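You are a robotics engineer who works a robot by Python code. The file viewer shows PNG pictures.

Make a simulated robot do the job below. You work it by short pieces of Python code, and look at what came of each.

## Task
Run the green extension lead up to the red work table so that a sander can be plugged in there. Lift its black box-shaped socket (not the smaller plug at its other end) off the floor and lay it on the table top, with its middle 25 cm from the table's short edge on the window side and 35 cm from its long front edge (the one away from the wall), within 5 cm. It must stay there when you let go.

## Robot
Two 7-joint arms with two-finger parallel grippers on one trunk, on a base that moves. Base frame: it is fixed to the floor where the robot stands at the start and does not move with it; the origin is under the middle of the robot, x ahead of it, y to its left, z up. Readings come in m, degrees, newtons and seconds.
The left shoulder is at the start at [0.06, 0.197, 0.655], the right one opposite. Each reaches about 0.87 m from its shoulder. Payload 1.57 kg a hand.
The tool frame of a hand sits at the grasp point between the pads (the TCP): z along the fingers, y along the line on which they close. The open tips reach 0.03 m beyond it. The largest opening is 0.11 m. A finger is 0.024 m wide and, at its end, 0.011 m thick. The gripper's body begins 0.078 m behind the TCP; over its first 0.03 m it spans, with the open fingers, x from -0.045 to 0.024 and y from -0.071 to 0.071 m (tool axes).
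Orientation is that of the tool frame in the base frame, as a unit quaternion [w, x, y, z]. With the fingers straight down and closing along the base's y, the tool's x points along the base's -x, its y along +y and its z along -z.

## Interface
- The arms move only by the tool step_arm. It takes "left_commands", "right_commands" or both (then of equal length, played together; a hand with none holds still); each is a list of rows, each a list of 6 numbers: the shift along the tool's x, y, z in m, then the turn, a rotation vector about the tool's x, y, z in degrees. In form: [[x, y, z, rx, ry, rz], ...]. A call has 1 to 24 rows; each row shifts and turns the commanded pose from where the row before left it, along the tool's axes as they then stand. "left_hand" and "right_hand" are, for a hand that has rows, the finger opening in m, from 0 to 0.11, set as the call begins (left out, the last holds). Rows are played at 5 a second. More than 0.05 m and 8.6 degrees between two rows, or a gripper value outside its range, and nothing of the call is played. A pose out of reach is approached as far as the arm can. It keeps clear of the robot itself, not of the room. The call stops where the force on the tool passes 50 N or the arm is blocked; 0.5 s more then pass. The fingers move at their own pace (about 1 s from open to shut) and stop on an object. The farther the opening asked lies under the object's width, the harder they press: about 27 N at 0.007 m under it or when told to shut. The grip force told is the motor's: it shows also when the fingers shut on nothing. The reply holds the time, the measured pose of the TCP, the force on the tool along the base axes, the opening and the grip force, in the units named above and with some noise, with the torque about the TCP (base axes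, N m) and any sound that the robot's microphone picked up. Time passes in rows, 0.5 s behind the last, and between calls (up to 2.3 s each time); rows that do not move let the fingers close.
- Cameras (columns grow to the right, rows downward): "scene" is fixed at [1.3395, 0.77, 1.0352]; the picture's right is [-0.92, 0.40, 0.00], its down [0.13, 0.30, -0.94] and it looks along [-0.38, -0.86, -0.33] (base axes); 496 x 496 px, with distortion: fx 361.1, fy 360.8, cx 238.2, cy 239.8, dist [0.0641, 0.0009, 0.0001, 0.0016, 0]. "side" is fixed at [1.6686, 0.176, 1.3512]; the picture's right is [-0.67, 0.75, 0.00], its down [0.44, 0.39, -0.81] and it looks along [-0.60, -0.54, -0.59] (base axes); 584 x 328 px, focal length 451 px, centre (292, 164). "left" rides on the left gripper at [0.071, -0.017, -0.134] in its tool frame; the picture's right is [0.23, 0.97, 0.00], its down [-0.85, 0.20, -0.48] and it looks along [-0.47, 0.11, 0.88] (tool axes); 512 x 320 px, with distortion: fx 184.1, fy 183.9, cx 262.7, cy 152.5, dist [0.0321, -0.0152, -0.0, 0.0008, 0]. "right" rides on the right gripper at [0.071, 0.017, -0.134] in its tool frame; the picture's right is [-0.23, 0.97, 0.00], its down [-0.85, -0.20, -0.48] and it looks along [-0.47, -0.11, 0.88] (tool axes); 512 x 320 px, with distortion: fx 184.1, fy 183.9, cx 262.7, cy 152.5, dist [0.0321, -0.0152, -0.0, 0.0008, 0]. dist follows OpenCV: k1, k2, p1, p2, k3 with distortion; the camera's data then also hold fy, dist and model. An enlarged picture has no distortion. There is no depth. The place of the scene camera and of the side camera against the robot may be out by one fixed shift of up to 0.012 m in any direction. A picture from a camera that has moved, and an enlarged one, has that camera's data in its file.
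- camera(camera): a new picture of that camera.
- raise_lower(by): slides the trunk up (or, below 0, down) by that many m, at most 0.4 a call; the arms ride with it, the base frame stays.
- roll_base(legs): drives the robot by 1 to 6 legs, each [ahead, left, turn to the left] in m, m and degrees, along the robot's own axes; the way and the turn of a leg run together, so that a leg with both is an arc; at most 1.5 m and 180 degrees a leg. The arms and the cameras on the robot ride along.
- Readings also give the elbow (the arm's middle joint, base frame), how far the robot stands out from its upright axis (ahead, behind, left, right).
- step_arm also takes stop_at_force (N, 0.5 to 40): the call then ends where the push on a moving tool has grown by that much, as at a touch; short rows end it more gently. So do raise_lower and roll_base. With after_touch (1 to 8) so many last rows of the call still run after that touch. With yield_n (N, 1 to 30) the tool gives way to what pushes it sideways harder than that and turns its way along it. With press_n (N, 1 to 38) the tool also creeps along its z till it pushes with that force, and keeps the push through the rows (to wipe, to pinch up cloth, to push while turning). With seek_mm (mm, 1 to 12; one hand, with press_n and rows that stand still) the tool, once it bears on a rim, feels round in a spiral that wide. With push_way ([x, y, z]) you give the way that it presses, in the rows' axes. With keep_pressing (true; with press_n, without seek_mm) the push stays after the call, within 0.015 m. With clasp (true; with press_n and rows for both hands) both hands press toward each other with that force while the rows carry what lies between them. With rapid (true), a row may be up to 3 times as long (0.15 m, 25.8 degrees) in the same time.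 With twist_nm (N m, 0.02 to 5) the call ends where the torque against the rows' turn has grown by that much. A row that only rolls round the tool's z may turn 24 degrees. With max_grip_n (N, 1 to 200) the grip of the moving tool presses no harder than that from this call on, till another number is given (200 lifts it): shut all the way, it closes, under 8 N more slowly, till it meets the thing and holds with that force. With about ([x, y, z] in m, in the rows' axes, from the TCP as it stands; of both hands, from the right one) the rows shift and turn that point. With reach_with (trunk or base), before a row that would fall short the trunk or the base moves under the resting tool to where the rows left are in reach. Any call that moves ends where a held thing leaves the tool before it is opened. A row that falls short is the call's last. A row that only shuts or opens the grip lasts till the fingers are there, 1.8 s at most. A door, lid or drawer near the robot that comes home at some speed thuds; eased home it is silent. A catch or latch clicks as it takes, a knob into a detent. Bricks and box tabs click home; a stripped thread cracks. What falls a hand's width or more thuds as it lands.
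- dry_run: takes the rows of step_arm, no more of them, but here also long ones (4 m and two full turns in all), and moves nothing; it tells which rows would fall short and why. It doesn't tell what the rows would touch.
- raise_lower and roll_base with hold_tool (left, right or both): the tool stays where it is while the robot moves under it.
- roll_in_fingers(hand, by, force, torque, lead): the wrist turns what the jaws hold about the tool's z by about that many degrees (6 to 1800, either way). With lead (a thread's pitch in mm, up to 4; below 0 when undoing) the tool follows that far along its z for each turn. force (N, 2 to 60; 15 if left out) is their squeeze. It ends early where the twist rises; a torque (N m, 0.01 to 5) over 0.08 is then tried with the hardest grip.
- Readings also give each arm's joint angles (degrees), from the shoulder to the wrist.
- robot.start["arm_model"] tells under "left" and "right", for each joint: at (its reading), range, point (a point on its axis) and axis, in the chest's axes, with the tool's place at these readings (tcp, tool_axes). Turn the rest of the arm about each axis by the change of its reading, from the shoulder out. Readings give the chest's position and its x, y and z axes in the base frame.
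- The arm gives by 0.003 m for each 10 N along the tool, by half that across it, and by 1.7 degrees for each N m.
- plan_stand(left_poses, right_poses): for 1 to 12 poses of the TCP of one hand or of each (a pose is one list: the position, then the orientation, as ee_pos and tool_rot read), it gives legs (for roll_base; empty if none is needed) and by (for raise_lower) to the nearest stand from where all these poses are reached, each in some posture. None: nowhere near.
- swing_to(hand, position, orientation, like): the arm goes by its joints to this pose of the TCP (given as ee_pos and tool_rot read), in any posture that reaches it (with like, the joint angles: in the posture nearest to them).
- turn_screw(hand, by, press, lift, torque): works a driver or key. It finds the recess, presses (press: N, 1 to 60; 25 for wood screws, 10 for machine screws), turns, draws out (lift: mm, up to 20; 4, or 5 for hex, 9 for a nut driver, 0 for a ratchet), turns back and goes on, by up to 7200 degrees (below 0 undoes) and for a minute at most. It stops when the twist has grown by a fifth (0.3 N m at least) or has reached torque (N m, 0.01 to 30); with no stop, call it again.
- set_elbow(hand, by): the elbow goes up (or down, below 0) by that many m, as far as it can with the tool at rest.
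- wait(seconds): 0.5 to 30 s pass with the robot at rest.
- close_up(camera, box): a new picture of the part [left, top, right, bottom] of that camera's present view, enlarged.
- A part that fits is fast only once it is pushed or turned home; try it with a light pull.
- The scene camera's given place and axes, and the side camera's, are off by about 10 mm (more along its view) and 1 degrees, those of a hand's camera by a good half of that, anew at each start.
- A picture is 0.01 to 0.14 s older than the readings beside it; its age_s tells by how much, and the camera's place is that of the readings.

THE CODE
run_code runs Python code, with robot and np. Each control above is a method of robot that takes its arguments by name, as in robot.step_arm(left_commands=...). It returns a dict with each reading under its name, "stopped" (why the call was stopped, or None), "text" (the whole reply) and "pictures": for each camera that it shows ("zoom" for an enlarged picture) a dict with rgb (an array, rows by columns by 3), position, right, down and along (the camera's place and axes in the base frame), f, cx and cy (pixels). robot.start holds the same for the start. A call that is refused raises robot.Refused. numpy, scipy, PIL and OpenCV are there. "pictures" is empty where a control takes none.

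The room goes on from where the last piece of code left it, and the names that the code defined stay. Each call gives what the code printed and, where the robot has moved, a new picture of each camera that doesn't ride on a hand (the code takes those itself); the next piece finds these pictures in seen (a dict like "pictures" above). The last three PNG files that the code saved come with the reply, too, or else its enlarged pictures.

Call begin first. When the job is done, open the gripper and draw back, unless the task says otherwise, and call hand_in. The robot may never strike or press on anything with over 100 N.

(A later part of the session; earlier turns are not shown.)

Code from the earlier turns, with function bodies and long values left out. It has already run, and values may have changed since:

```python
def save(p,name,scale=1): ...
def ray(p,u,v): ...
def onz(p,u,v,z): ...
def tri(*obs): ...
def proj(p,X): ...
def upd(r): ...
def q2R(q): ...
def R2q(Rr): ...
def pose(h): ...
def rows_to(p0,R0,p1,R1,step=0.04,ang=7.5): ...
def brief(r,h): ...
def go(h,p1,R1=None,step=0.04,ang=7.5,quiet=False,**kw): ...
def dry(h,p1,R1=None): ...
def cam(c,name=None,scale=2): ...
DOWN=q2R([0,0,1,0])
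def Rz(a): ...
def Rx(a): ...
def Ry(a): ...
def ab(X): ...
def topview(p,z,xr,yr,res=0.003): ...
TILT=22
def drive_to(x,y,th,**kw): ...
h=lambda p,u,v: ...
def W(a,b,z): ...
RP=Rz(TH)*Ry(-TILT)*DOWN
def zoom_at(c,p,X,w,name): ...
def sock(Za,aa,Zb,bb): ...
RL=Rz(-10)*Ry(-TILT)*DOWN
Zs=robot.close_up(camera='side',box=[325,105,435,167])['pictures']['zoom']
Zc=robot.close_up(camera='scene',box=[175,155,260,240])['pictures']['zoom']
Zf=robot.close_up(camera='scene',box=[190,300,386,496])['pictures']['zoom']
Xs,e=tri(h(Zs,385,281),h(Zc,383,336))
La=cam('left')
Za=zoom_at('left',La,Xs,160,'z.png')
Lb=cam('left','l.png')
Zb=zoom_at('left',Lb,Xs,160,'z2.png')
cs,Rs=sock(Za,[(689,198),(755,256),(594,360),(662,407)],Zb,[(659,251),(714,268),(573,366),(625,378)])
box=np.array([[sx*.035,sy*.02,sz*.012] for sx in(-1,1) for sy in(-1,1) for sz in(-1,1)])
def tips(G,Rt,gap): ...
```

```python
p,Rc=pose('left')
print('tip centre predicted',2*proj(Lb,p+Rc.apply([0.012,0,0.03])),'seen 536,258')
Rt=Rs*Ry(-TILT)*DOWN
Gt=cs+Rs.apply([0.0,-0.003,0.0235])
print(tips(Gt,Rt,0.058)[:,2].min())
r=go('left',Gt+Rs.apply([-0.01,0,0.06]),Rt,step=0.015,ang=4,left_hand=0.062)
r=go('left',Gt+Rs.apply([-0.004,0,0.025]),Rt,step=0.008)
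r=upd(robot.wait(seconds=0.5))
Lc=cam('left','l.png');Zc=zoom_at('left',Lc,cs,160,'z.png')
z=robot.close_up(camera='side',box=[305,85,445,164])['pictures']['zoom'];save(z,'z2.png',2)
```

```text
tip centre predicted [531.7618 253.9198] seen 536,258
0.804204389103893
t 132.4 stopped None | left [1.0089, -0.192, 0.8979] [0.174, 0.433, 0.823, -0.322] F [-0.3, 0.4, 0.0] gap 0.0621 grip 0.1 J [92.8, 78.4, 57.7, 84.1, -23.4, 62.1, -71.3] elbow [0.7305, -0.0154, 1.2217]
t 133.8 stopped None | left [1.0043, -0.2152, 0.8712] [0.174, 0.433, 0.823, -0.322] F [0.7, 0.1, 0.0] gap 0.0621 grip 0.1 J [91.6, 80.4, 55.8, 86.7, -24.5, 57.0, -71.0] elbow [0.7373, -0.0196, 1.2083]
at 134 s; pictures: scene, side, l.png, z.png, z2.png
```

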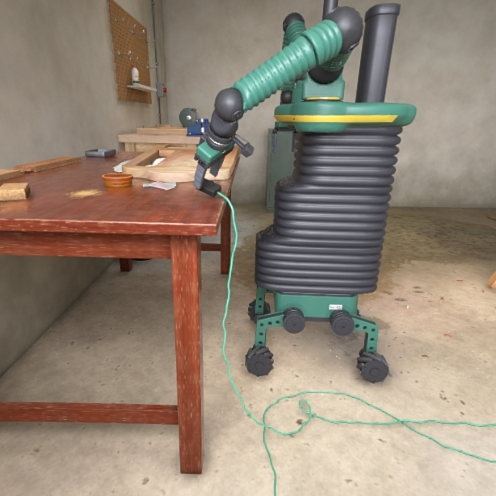

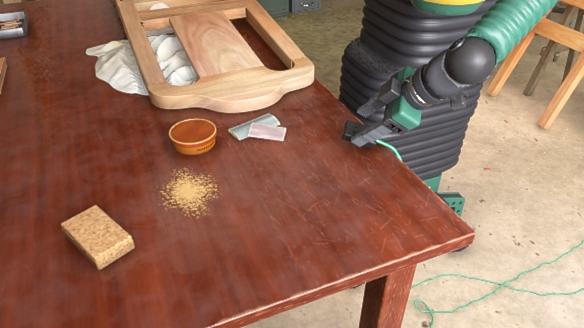

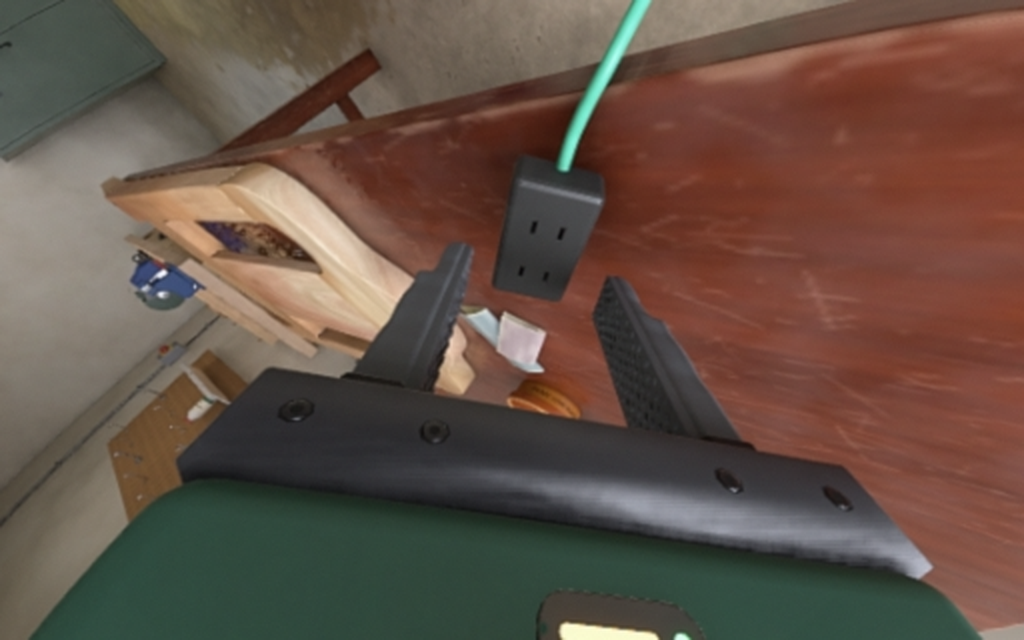

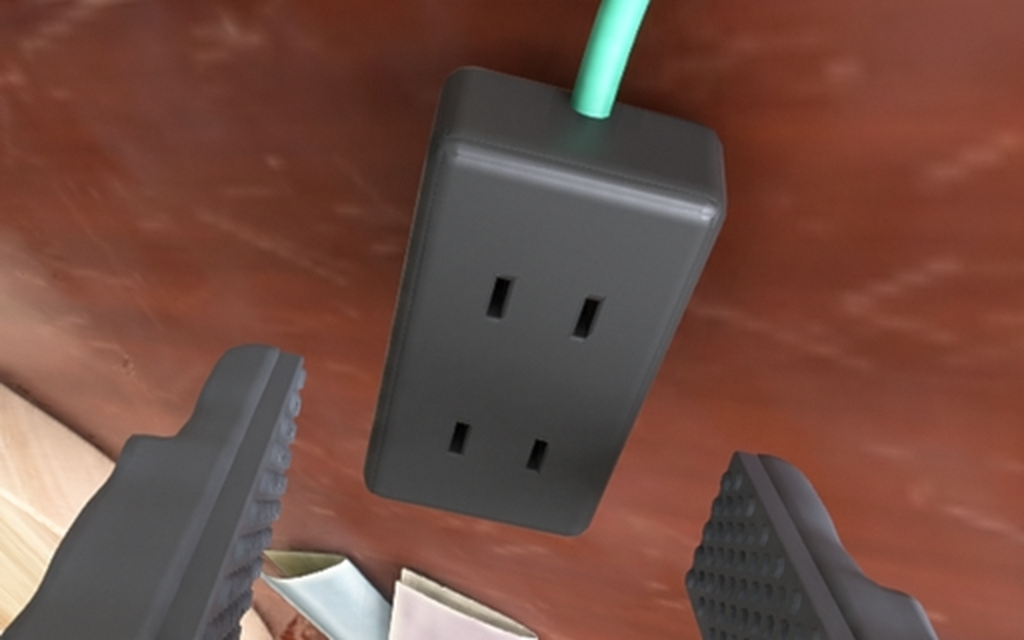

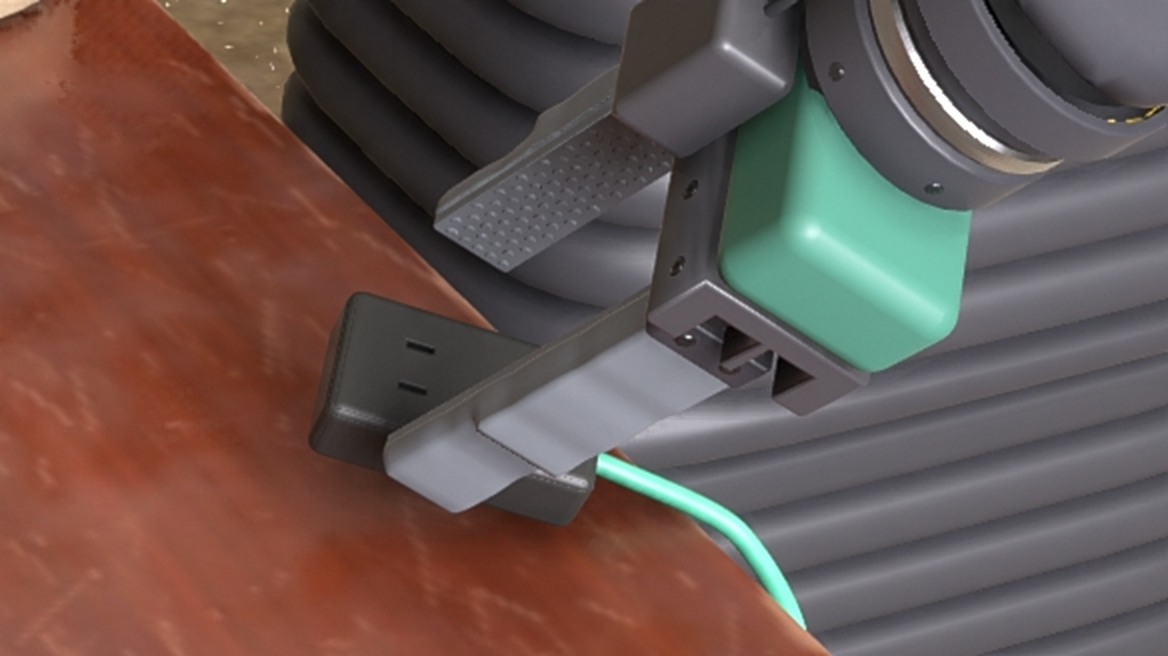

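```python
r=go('left',Gt+Rs.apply([-0.002,0,0.008]),Rt,step=0.005)
r=go('left',Gt+Rs.apply([-0.002,0,-0.001]),Rt,step=0.002,stop_at_force=4)
print(Rs.inv().apply(pose('left')[0]-cs))
Ld=cam('left','l.png')
z=robot.close_up(camera='side',box=[305,85,445,164])['pictures']['zoom'];save(z,'z2.png',2)
z=robot.close_up(camera='scene',box=[170,140,255,225])['pictures']['zoom'];save(z,'z.png',2)
```

```text
t 135.4 stopped None | left [1.0022, -0.2216, 0.8528] [0.174, 0.433, 0.824, -0.322] F [-0.4, 0.4, 0.4] gap 0.0621 grip 0.0 J [91.8, 83.1, 56.1, 86.9, -27.4, 55.6, -70.0] elbow [0.7355, -0.0149, 1.1982]
t 136.7 stopped None | left [1.0, -0.2266, 0.8467] [0.175, 0.43, 0.825, -0.323] F [-0.6, 0.6, 0.0] gap 0.0621 grip 0.1 J [91.7, 83.5, 55.5, 87.8, -27.5, 54.2, -69.7] elbow [0.738, -0.0195, 1.1932]
[-0.001  -0.0034  0.022 ]
at 137 s; pictures: scene, side, l.png, z2.png, z.png
```

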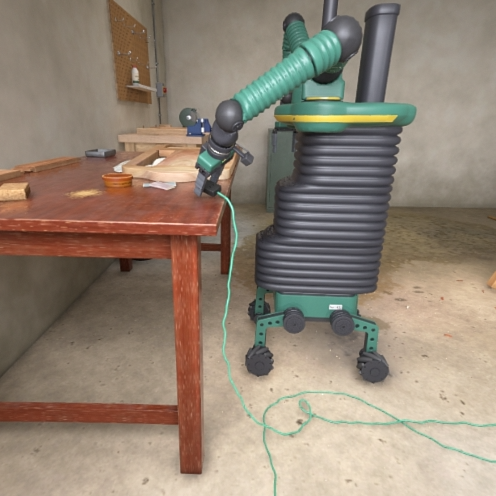

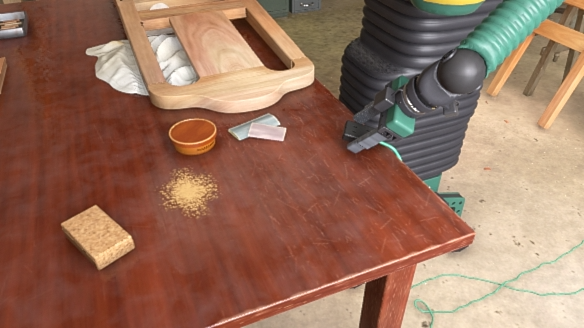

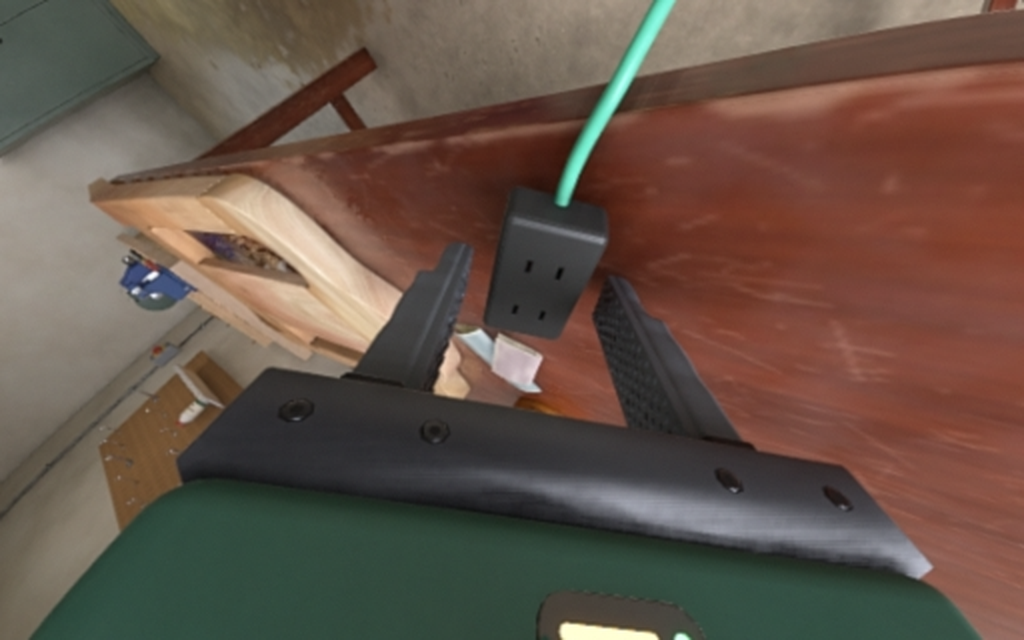

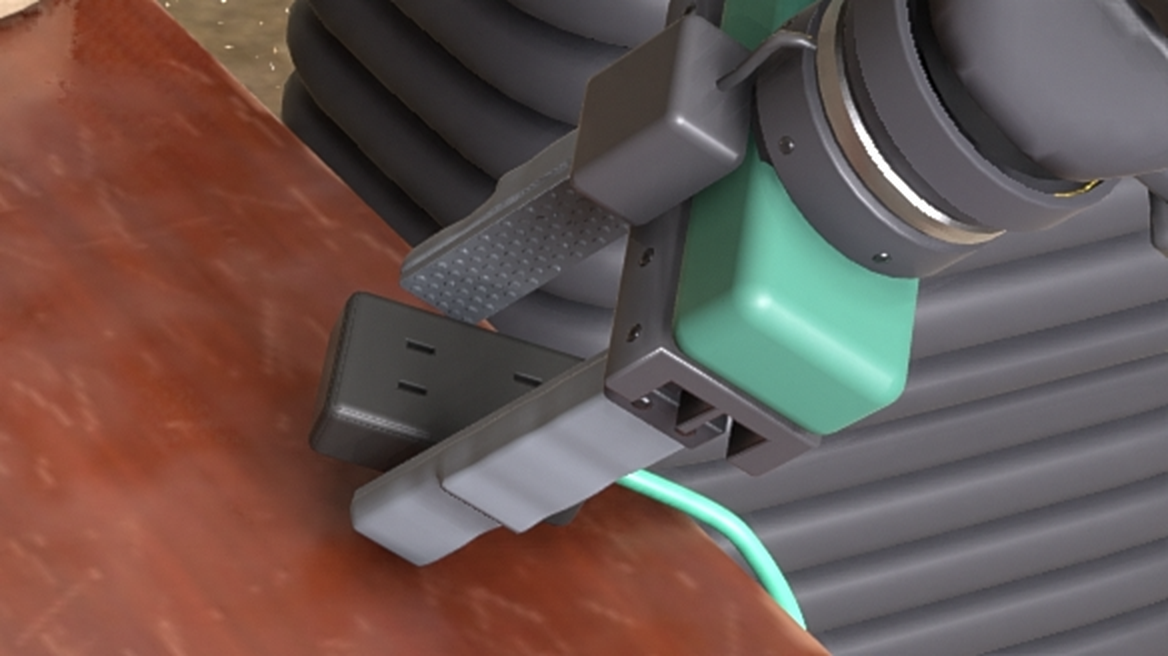

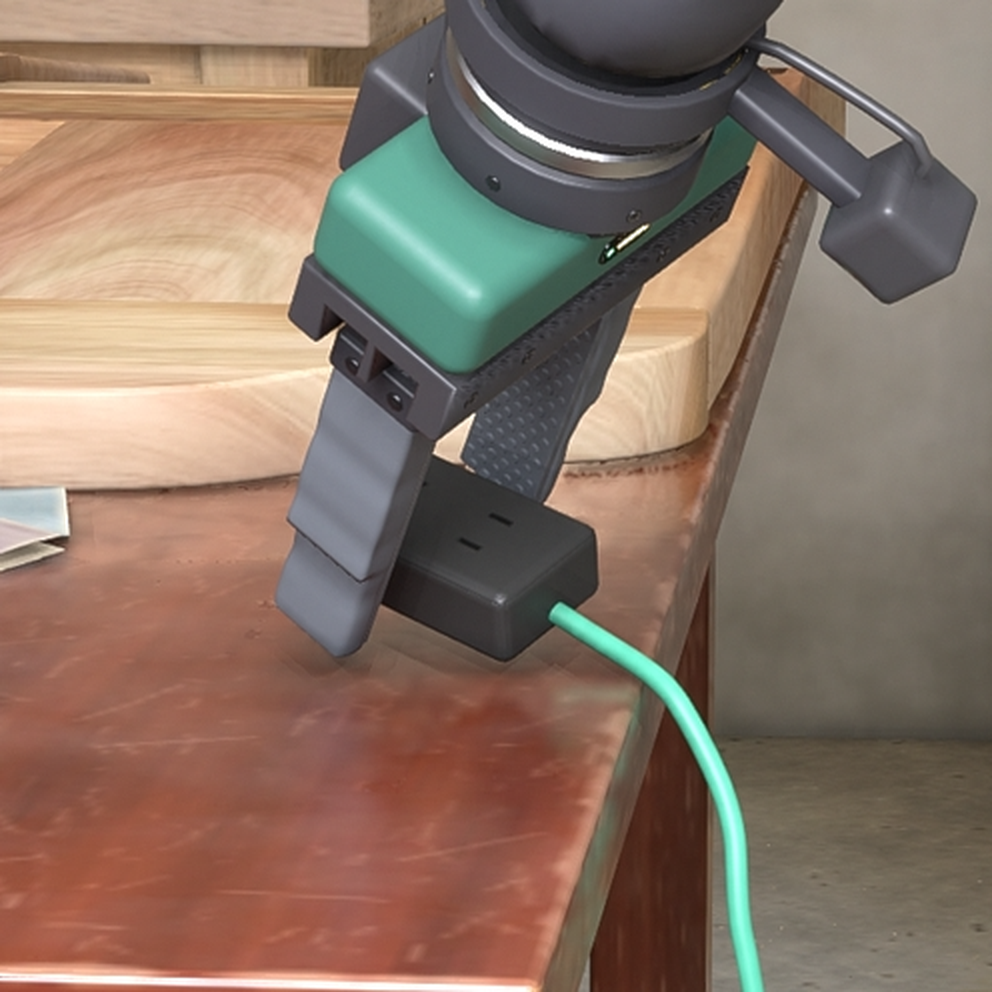

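```python
r=upd(robot.step_arm(left_commands=[[0]*6]*6,left_hand=0.0));brief(r,'left')
r=upd(robot.wait(seconds=1));brief(r,'left')
Le=cam('left','l.png')
z=robot.close_up(camera='scene',box=[170,140,255,225])['pictures']['zoom'];save(z,'z.png',2)
```

```text
t 138.2 stopped None | left [1.0003, -0.2261, 0.8471] [0.174, 0.429, 0.826, -0.322] F [0.3, 0.6, 0.7] gap 0.0392 grip 27.5 J [91.6, 83.5, 55.5, 87.5, -27.5, 54.4, -69.6] elbow [0.739, -0.016, 1.1926]
t 139.2 stopped None | left [1.0003, -0.2261, 0.8471] [0.174, 0.429, 0.826, -0.322] F [-1.0, 0.2, 0.4] gap 0.0392 grip 27.4 J [91.6, 83.4, 55.5, 87.5, -27.5, 54.4, -69.6] elbow [0.739, -0.016, 1.1926]
at 139 s; pictures: scene, side, l.png, z.png
```

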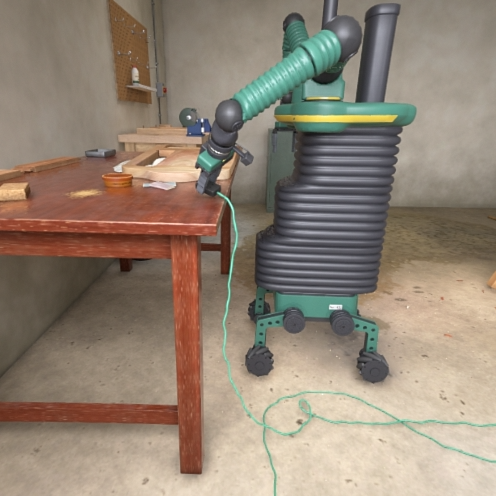

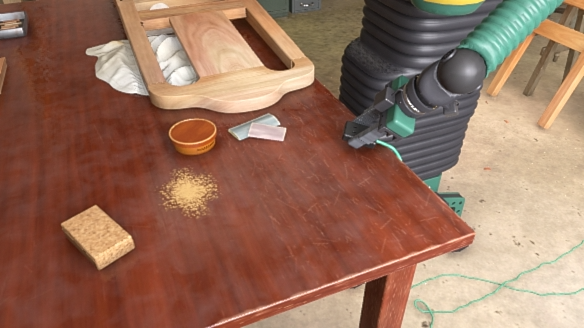

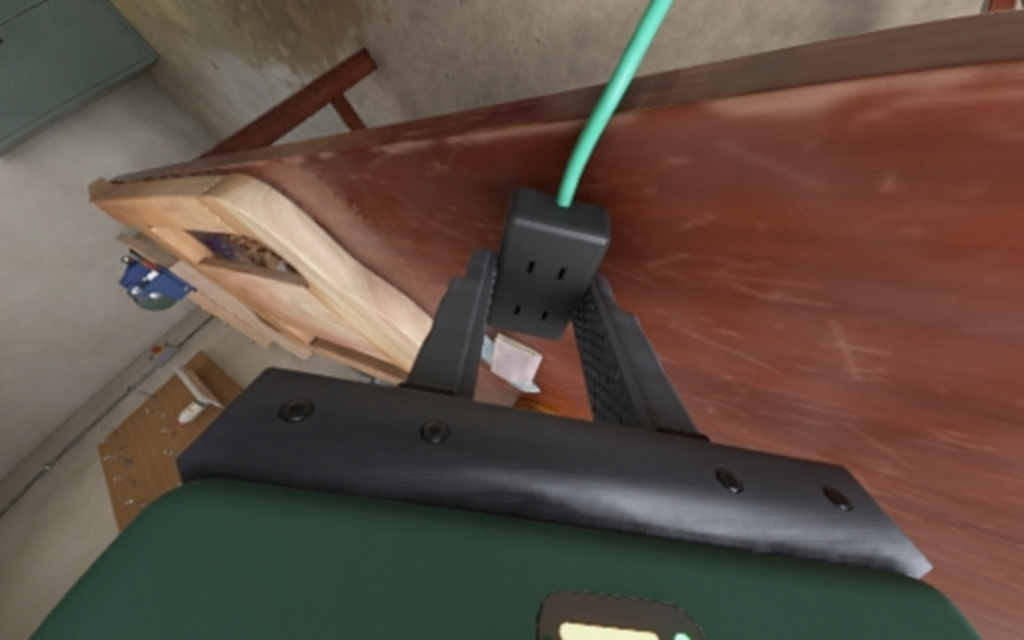

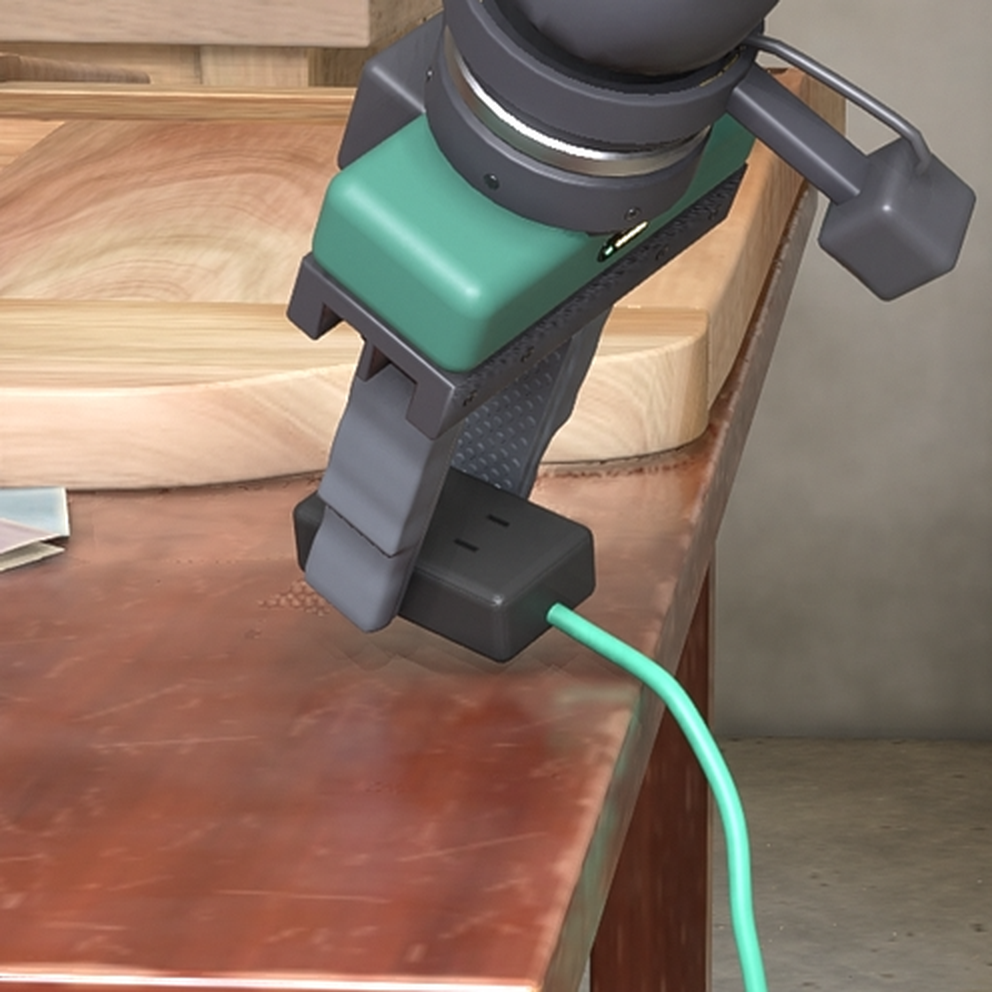

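```python
def held(r): return 0.037<r['left_finger_gap']<0.0405 and r['left_grip_force']>20 and not r['stopped']
p,Rc=pose('left')
r=go('left',p+[0,0,0.03],Rc,step=0.008)
if held(r): r=go('left',W(0.25,0.12,0.98),RP,step=0.015,ang=3)
Lf=cam('left','l.png')
if held(r):
    pr,Rr=pose('right');Rr0=Rr;pr0=pr
    dry('right',[0.42,-1.0,1.55],Rz(-50)*Ry(-150)*DOWN)
```

```text
t 140.4 stopped None | left [0.9996, -0.2243, 0.8762] [0.175, 0.428, 0.826, -0.322] F [-0.1, 0.5, -0.1] gap 0.0392 grip 27.0 J [92.9, 79.7, 57.2, 90.3, -25.8, 55.4, -68.2] elbow [0.7303, -0.0202, 1.212]
t 143.9 stopped None | left [1.0813, -0.2266, 0.9808] [0.188, 0.213, 0.958, -0.039] F [-0.3, 0.6, -0.5] gap 0.0392 grip 27.2 J [71.4, 40.0, 41.0, 106.7, -26.1, 25.1, -18.7] elbow [0.7543, -0.1475, 1.3982]
right hand would fall short: row 2, 3, 4, 5, 6, 7, 8 (row 2: joint 1, 4 at its end (1 is at the shoulder); short by 0.026 m and 6.0 degrees; another posture of the arm reaches the last pose; with reach_with the robot looks for a place from which the rows are in reach)
at 144 s; pictures: scene, side, l.png
```

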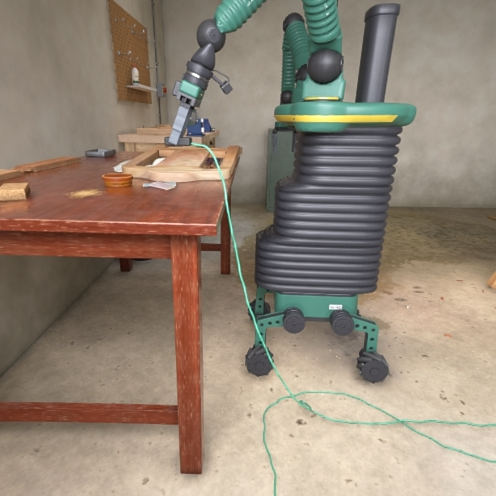

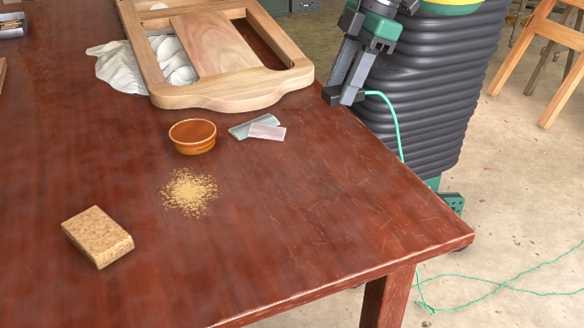

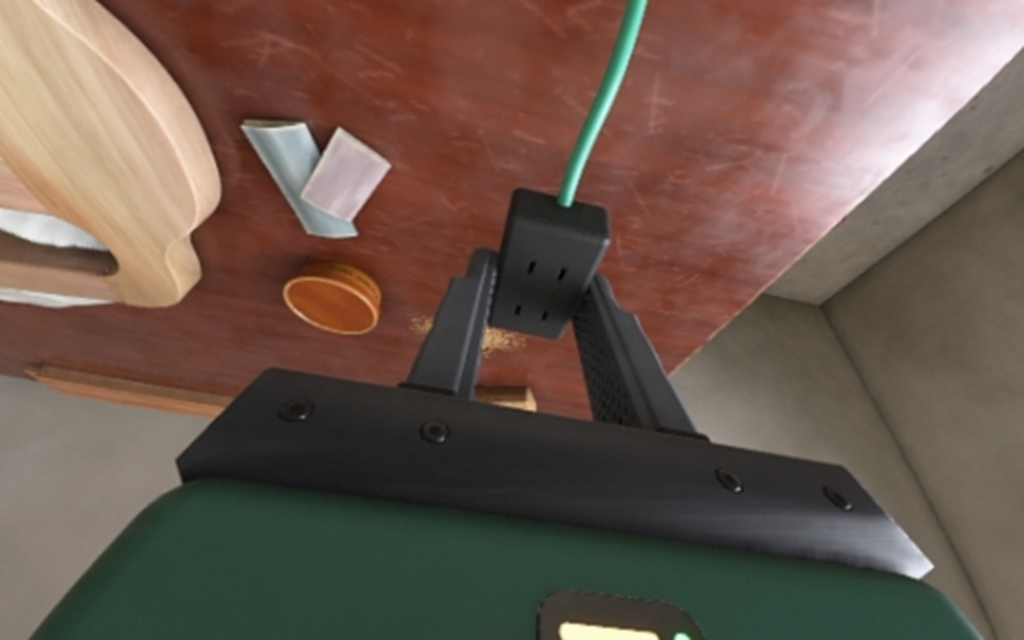

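```python
P1=([0.68,-1.08,1.12],Rz(-55)*Ry(-65)*DOWN);P2=([0.98,-0.72,1.5],Rz(20)*Ry(-140)*DOWN)
rows=rows_to(pr0,Rr0,np.array(P1[0]),P1[1],0.1,20)+rows_to(np.array(P1[0]),P1[1],np.array(P2[0]),P2[1],0.1,20)
t=robot.dry_run(right_commands=rows)['text'];print(t)
if 'every row' in t:
    r=go('right',*P1);r=go('right',*P2);brief(r,'left')
    Ru=cam('right','r.png')
```

```text
every row is in reach
t 147.7 stopped None | right [0.6797, -1.0791, 1.122] [0.479, 0.387, 0.748, -0.248] F [0.1, -0.1, -1.1] gap 0.1101 grip 0.0 J [96.8, 30.4, 69.6, 136.6, 17.5, -36.9, -40.8] elbow [0.3479, -0.8029, 1.4426]
t 152.1 stopped None | right [0.9812, -0.7212, 1.501] [0.926, -0.058, 0.338, 0.159] F [0.6, 0.3, 0.9] gap 0.1101 grip 0.1 J [43.2, 63.3, 90.3, 97.4, -57.1, -53.6, -9.9] elbow [0.5402, -0.8885, 1.3185]
t 152.1 stopped None | left [1.0825, -0.2265, 0.9792] [0.188, 0.214, 0.958, -0.041] F [-0.5, -0.2, -0.7] gap 0.0392 grip 27.0 J [71.7, 40.1, 41.1, 106.9, -26.0, 24.9, -18.9] elbow [0.7512, -0.1482, 1.3968]
at 152 s; pictures: scene, side, r.png
```

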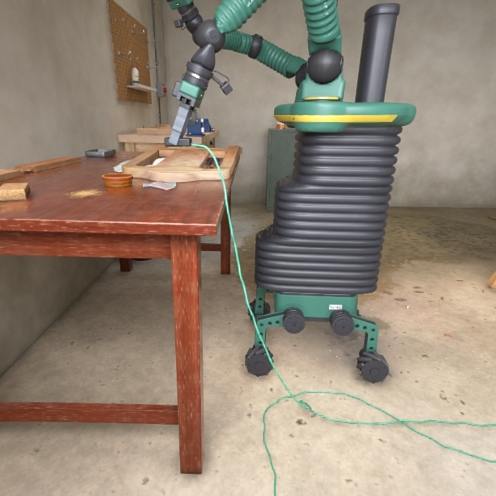

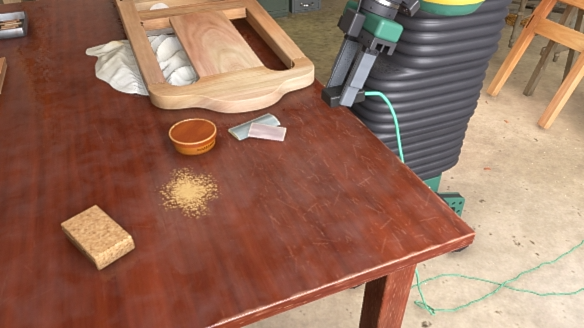

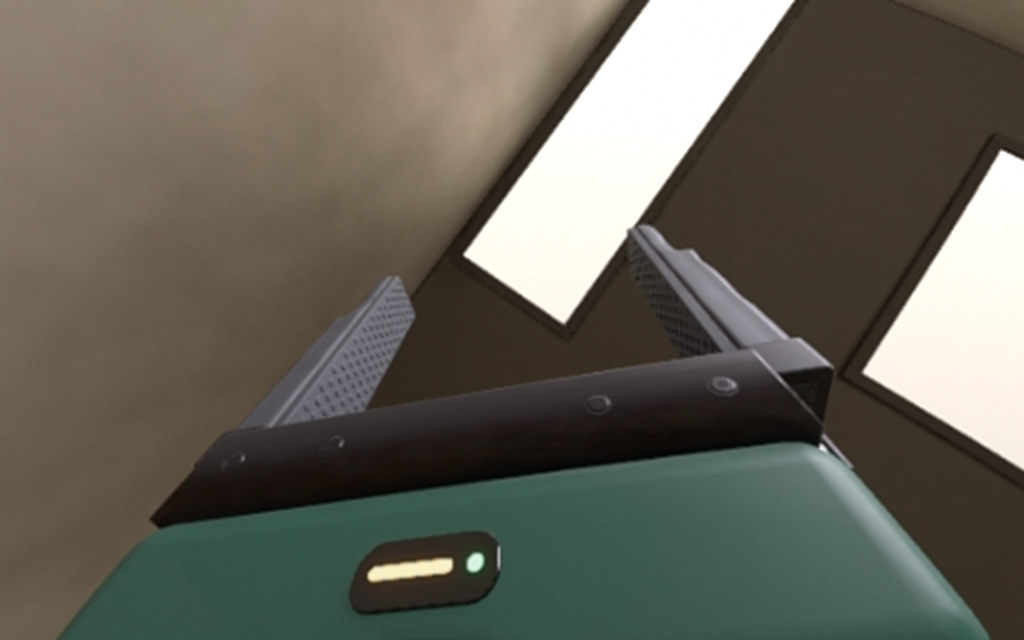

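```python
r=go('right',*P1,quiet=True);r=go('right',pr0,Rr0)
r=upd(robot.raise_lower(by=0.26));brief(r,'left');print(r['chest position'])
RH=Rz(-15)*Ry(-75)*DOWN
dry('left',W(0.23,0.36,1.62),RH)
if held(r): r=go('left',W(0.24,0.27,1.45),Rz(-20)*Ry(-55)*DOWN,step=0.015,ang=3)
Lg=cam('left','l.png')
```

```text
t 159.5 stopped None | right [0.3226, -0.959, 0.8766] [-0.001, 0.682, 0.732, 0.002] F [-0.5, -0.3, 0.1] gap 0.1101 grip 0.1 J [71.4, 36.1, -9.1, 128.7, 19.4, 16.6, -37.6] elbow [0.377, -0.8516, 1.4101]
t 163.2 stopped None | left [1.0818, -0.2267, 1.2396] [0.189, 0.214, 0.958, -0.041] F [0.2, 1.0, -2.1] gap 0.039 grip 27.3 J [71.9, 40.1, 41.7, 106.7, -26.5, 25.5, -18.3] elbow [0.7533, -0.146, 1.6553]
[0.4437, -0.4417, 1.4343]
every row is in reach
t 167.5 stopped None | left [1.2205, -0.2787, 1.452] [0.455, 0.155, 0.873, -0.08] F [-1.3, -0.2, -1.2] gap 0.039 grip 27.0 J [75.8, 37.2, 57.8, 91.8, -15.7, 15.3, -20.0] elbow [0.7351, -0.1554, 1.6705]
at 168 s; pictures: scene, side, l.png
```

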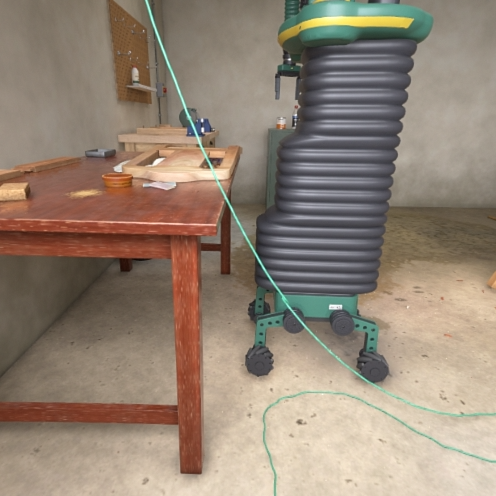

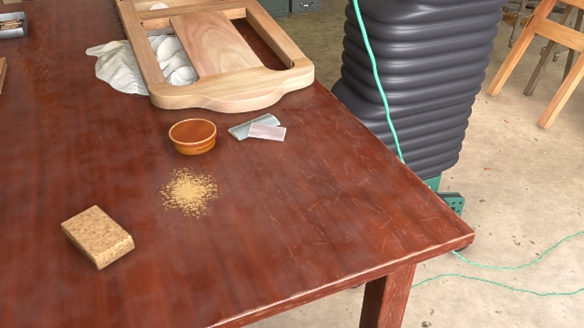

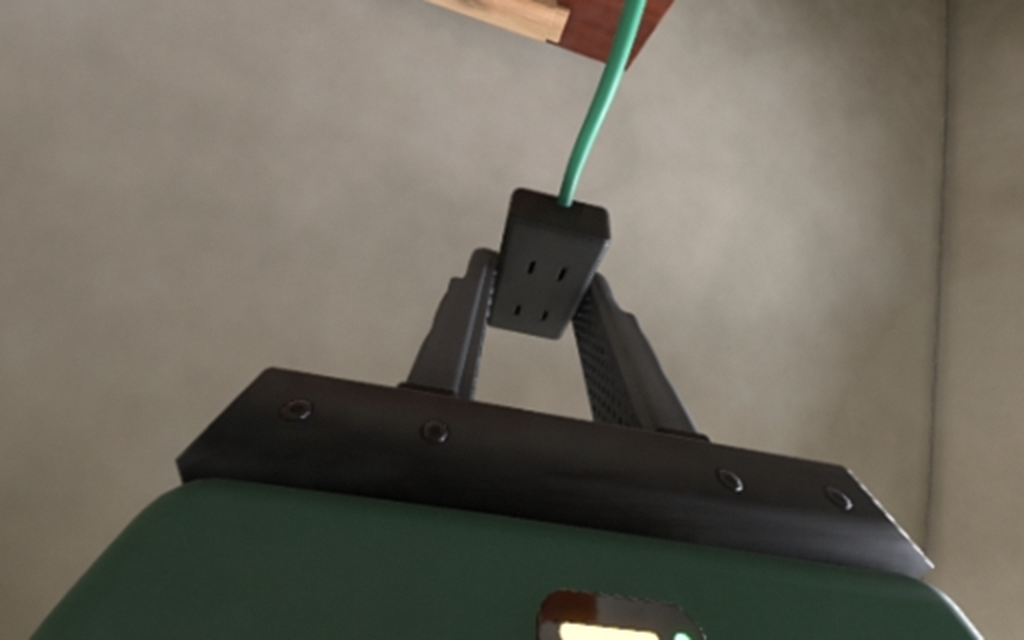

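```python
r=go('left',W(0.23,0.37,1.63),RH,step=0.015,ang=3)
Sa=cam('scene','s.png')
if held(r): r=go('left',W(0.24,0.33,1.25),Rz(-15)*Ry(-35)*DOWN,step=0.015,ang=3)
Sb=cam('scene','s2.png')
if held(r): r=upd(robot.raise_lower(by=-0.26));brief(r,'left')
```

```text
t 172.0 stopped None | left [1.317, -0.3121, 1.6295] [0.603, 0.1, 0.787, -0.079] F [0.4, 0.6, -1.9] gap 0.039 grip 26.9 J [55.8, 38.7, 48.3, 62.0, -15.5, 15.1, -12.5] elbow [0.7823, -0.2064, 1.6635]
t 178.1 stopped None | left [1.2755, -0.3039, 1.2484] [0.297, 0.125, 0.946, -0.039] F [-0.6, -0.1, -1.0] gap 0.039 grip 26.6 J [43.3, 58.4, 28.0, 66.9, -23.6, 26.1, -5.6] elbow [0.8571, -0.2211, 1.5759]
t 182.5 stopped None | left [1.2747, -0.3037, 0.9899] [0.297, 0.125, 0.946, -0.039] F [0.3, -0.9, -0.3] gap 0.039 grip 27.2 J [43.6, 59.0, 28.8, 66.7, -25.3, 26.2, -4.6] elbow [0.8568, -0.2188, 1.3164]
at 183 s; pictures: scene, side, s.png, s2.png
```

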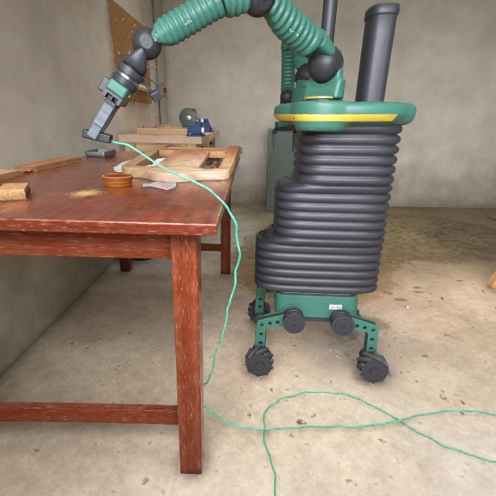

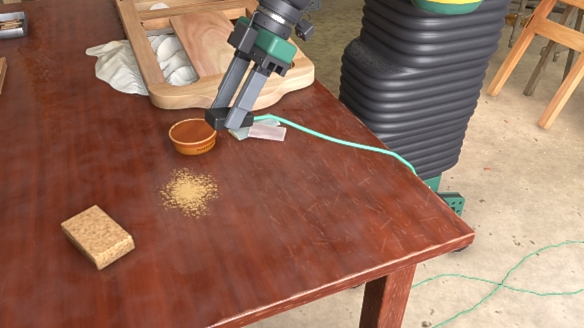

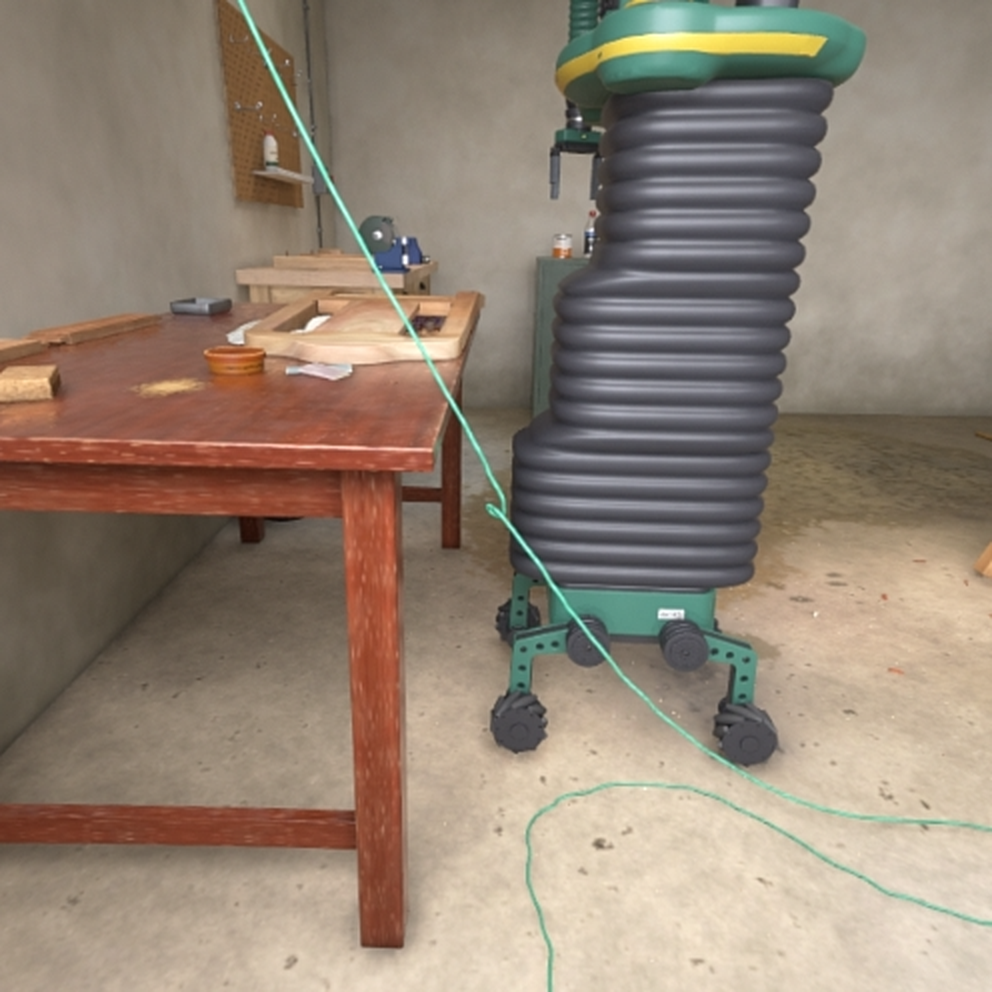

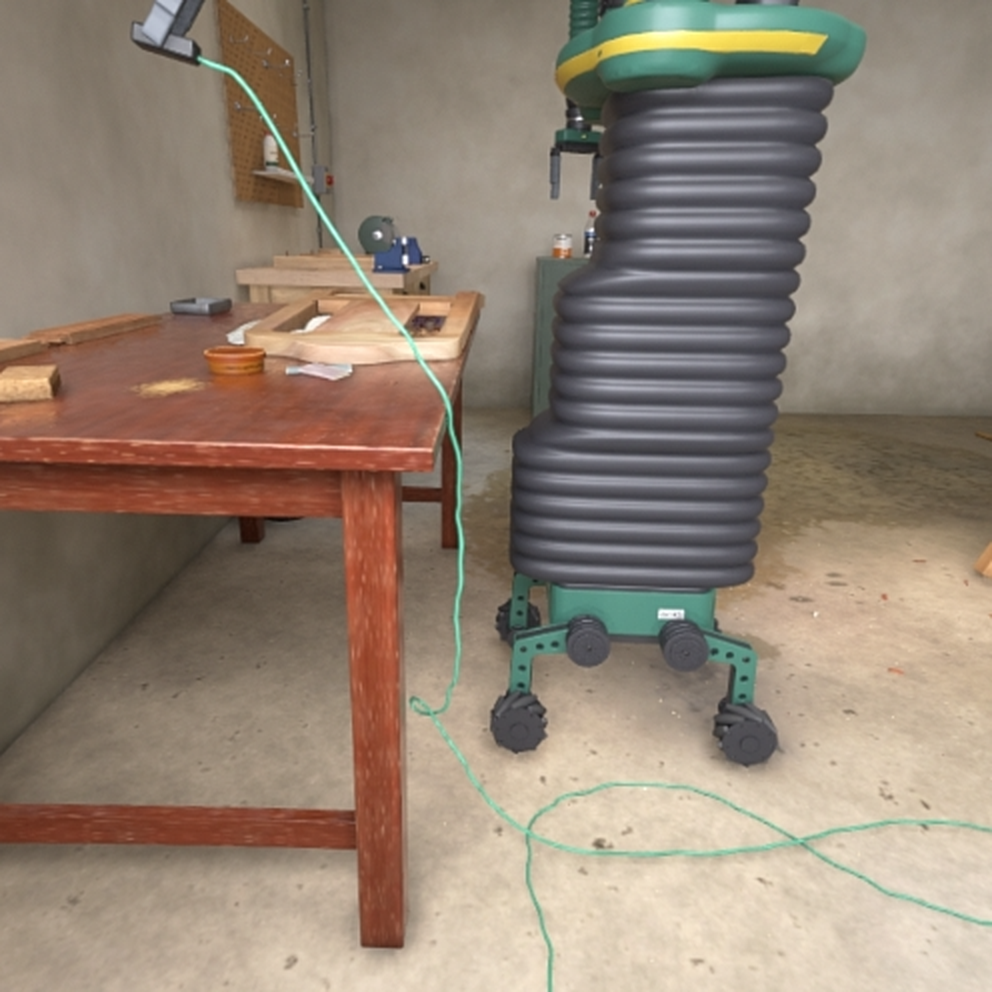

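```python
C=np.array([1.078,0.058])
RP2=Rz(-12)*Ry(-TILT)*DOWN
r=go('left',W(0.248,0.345,0.93),RP2,step=0.008,ang=2)
r=upd(robot.raise_lower(by=-0.04));brief(r,'left')
r=go('left',W(0.248,0.348,0.848),RP2,step=0.005)
Lh=cam('left','l.png')
z=robot.close_up(camera='side',box=[180,120,460,277])['pictures']['zoom'];save(z,'z.png',2)
z=robot.close_up(camera='scene',box=[60,120,260,320])['pictures']['zoom'];save(z,'z2.png',2)
```

```text
t 184.8 stopped None | left [1.2868, -0.3114, 0.9298] [0.189, 0.104, 0.976, -0.021] F [0.1, 0.0, 0.0] gap 0.039 grip 26.5 J [32.9, 77.0, 25.7, 33.5, -24.1, 50.7, -5.4] elbow [0.8908, -0.2647, 1.2167]
t 186.0 stopped None | left [1.2866, -0.3105, 0.8909] [0.19, 0.103, 0.976, -0.019] F [0.7, 0.4, -0.2] gap 0.039 grip 27.0 J [33.0, 76.8, 25.9, 33.9, -24.5, 50.6, -5.2] elbow [0.8905, -0.2665, 1.1795]
t 188.2 stopped None | left [1.2889, -0.3144, 0.8446] [0.188, 0.102, 0.977, -0.019] F [-0.6, -0.1, 0.4] gap 0.039 grip 27.0 J [30.9, 84.5, 25.6, 25.8, -24.2, 50.3, -6.9] elbow [0.8976, -0.2778, 1.1387]
at 188 s; pictures: scene, side, l.png, z.png, z2.png
```

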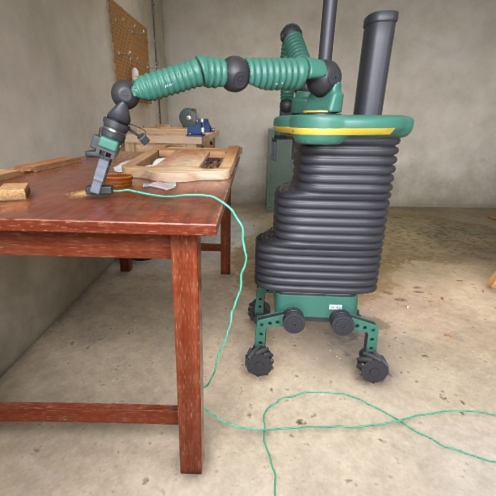

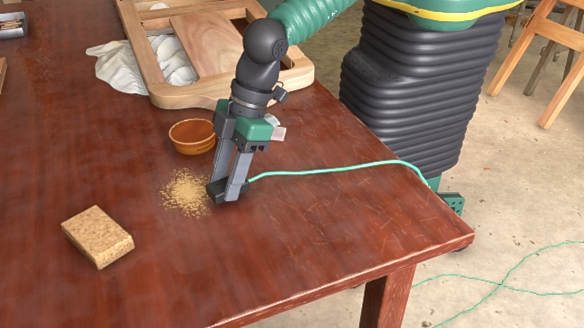

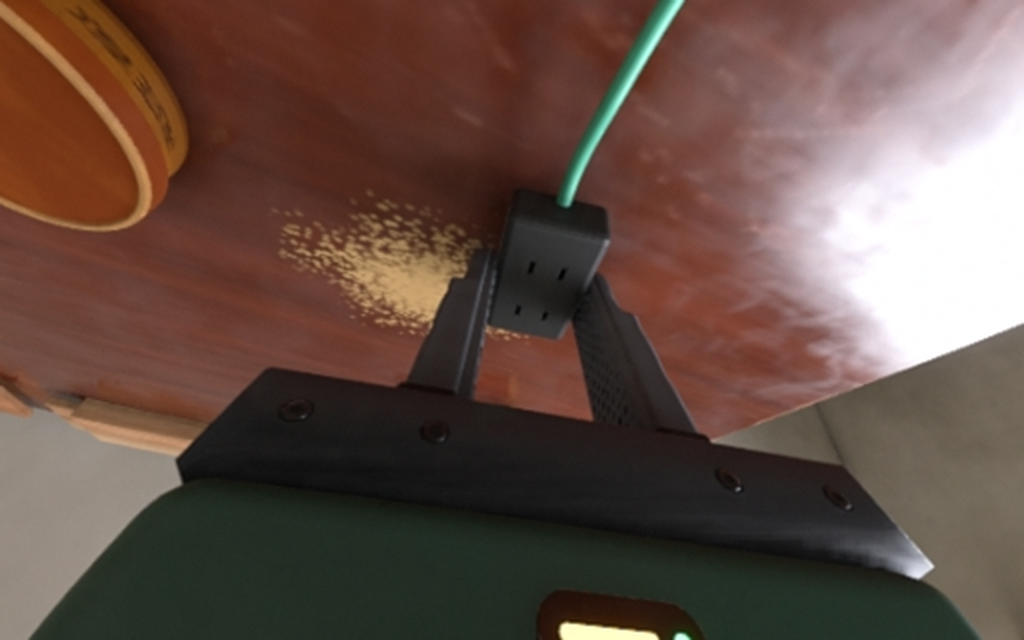

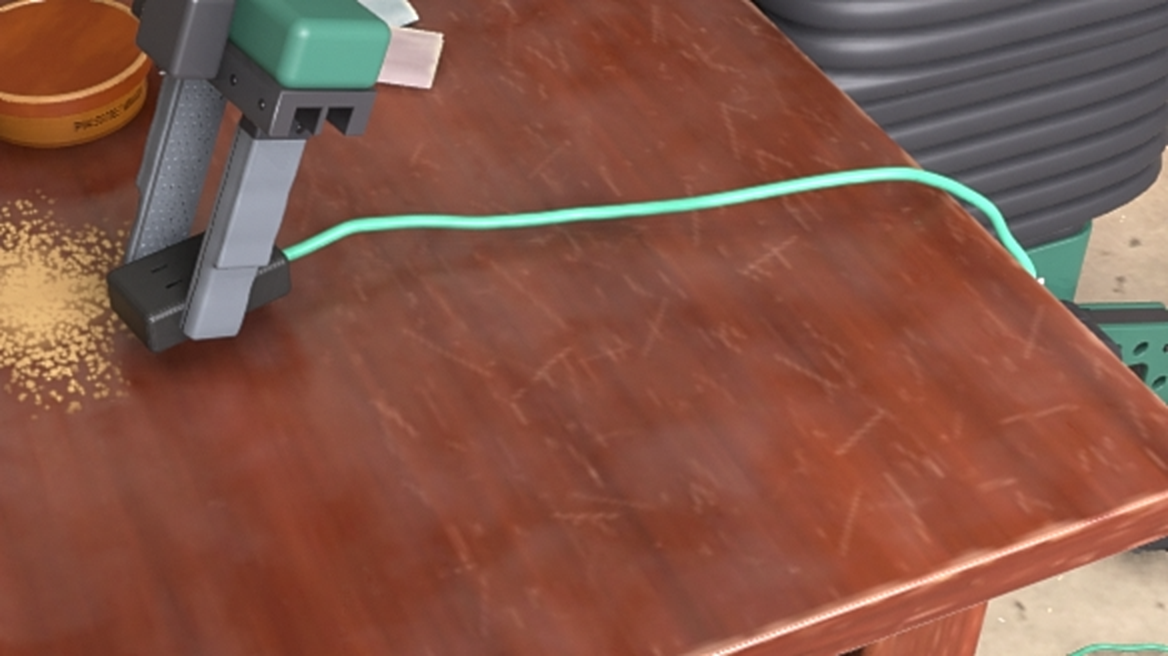

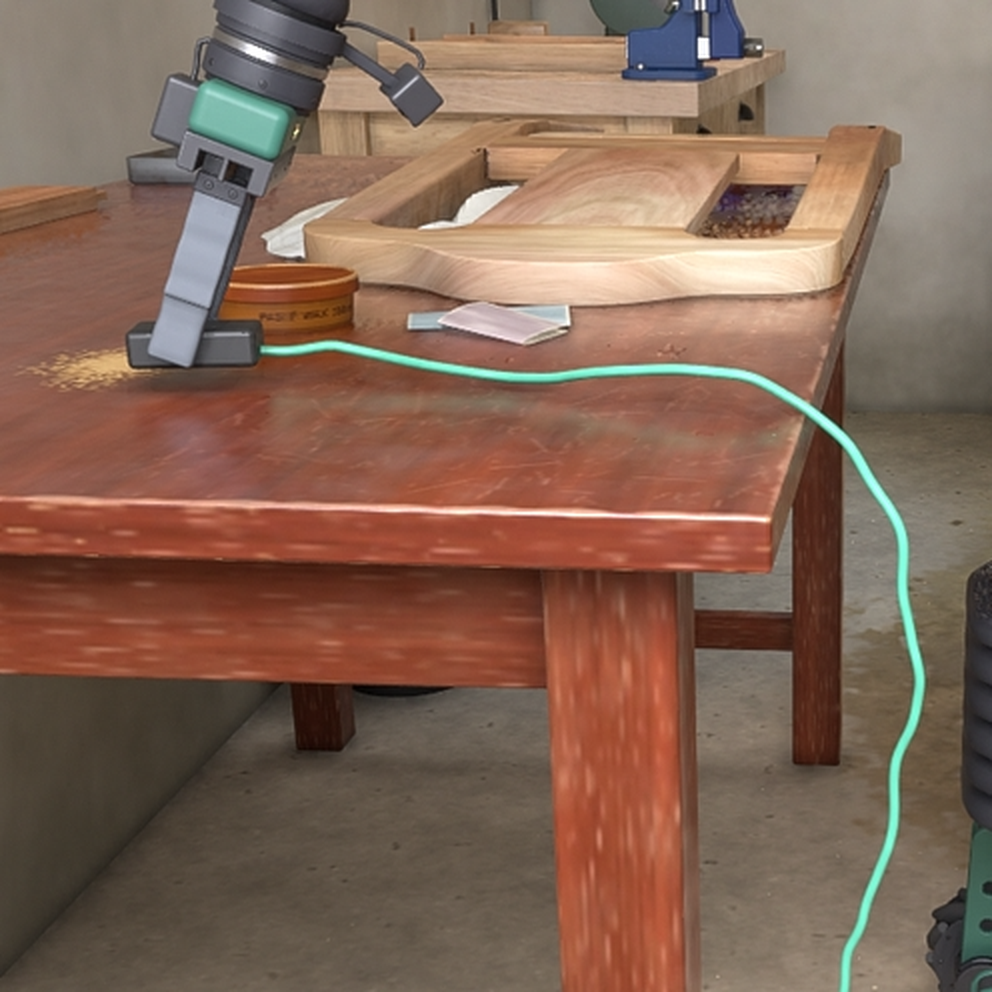

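```python
r=go('left',W(0.248,0.348,0.832),RP2,step=0.0015,stop_at_force=4)
r=upd(robot.wait(seconds=0.6));brief(r,'left');print(ab(r['left_ee_pos']))
Li=cam('left','l.png')
z=robot.close_up(camera='scene',box=[60,150,150,240])['pictures']['zoom'];save(z,'z.png',2)
```

```text
t 190.5 stopped None | left [1.2897, -0.3146, 0.8357] [0.192, 0.102, 0.976, -0.021] F [1.0, -0.7, 2.6] gap 0.039 grip 27.0 J [31.2, 85.3, 25.5, 26.5, -24.1, 48.5, -6.9] elbow [0.8989, -0.2751, 1.1307]
t 191.1 stopped None | left [1.2896, -0.3146, 0.8356] [0.192, 0.102, 0.976, -0.021] F [0.8, -0.1, 2.0] gap 0.039 grip 27.3 J [31.2, 85.4, 25.5, 26.4, -24.1, 48.7, -7.0] elbow [0.8989, -0.2751, 1.1307]
[0.2489 0.3488]
at 191 s; pictures: scene, side, l.png, z.png
```

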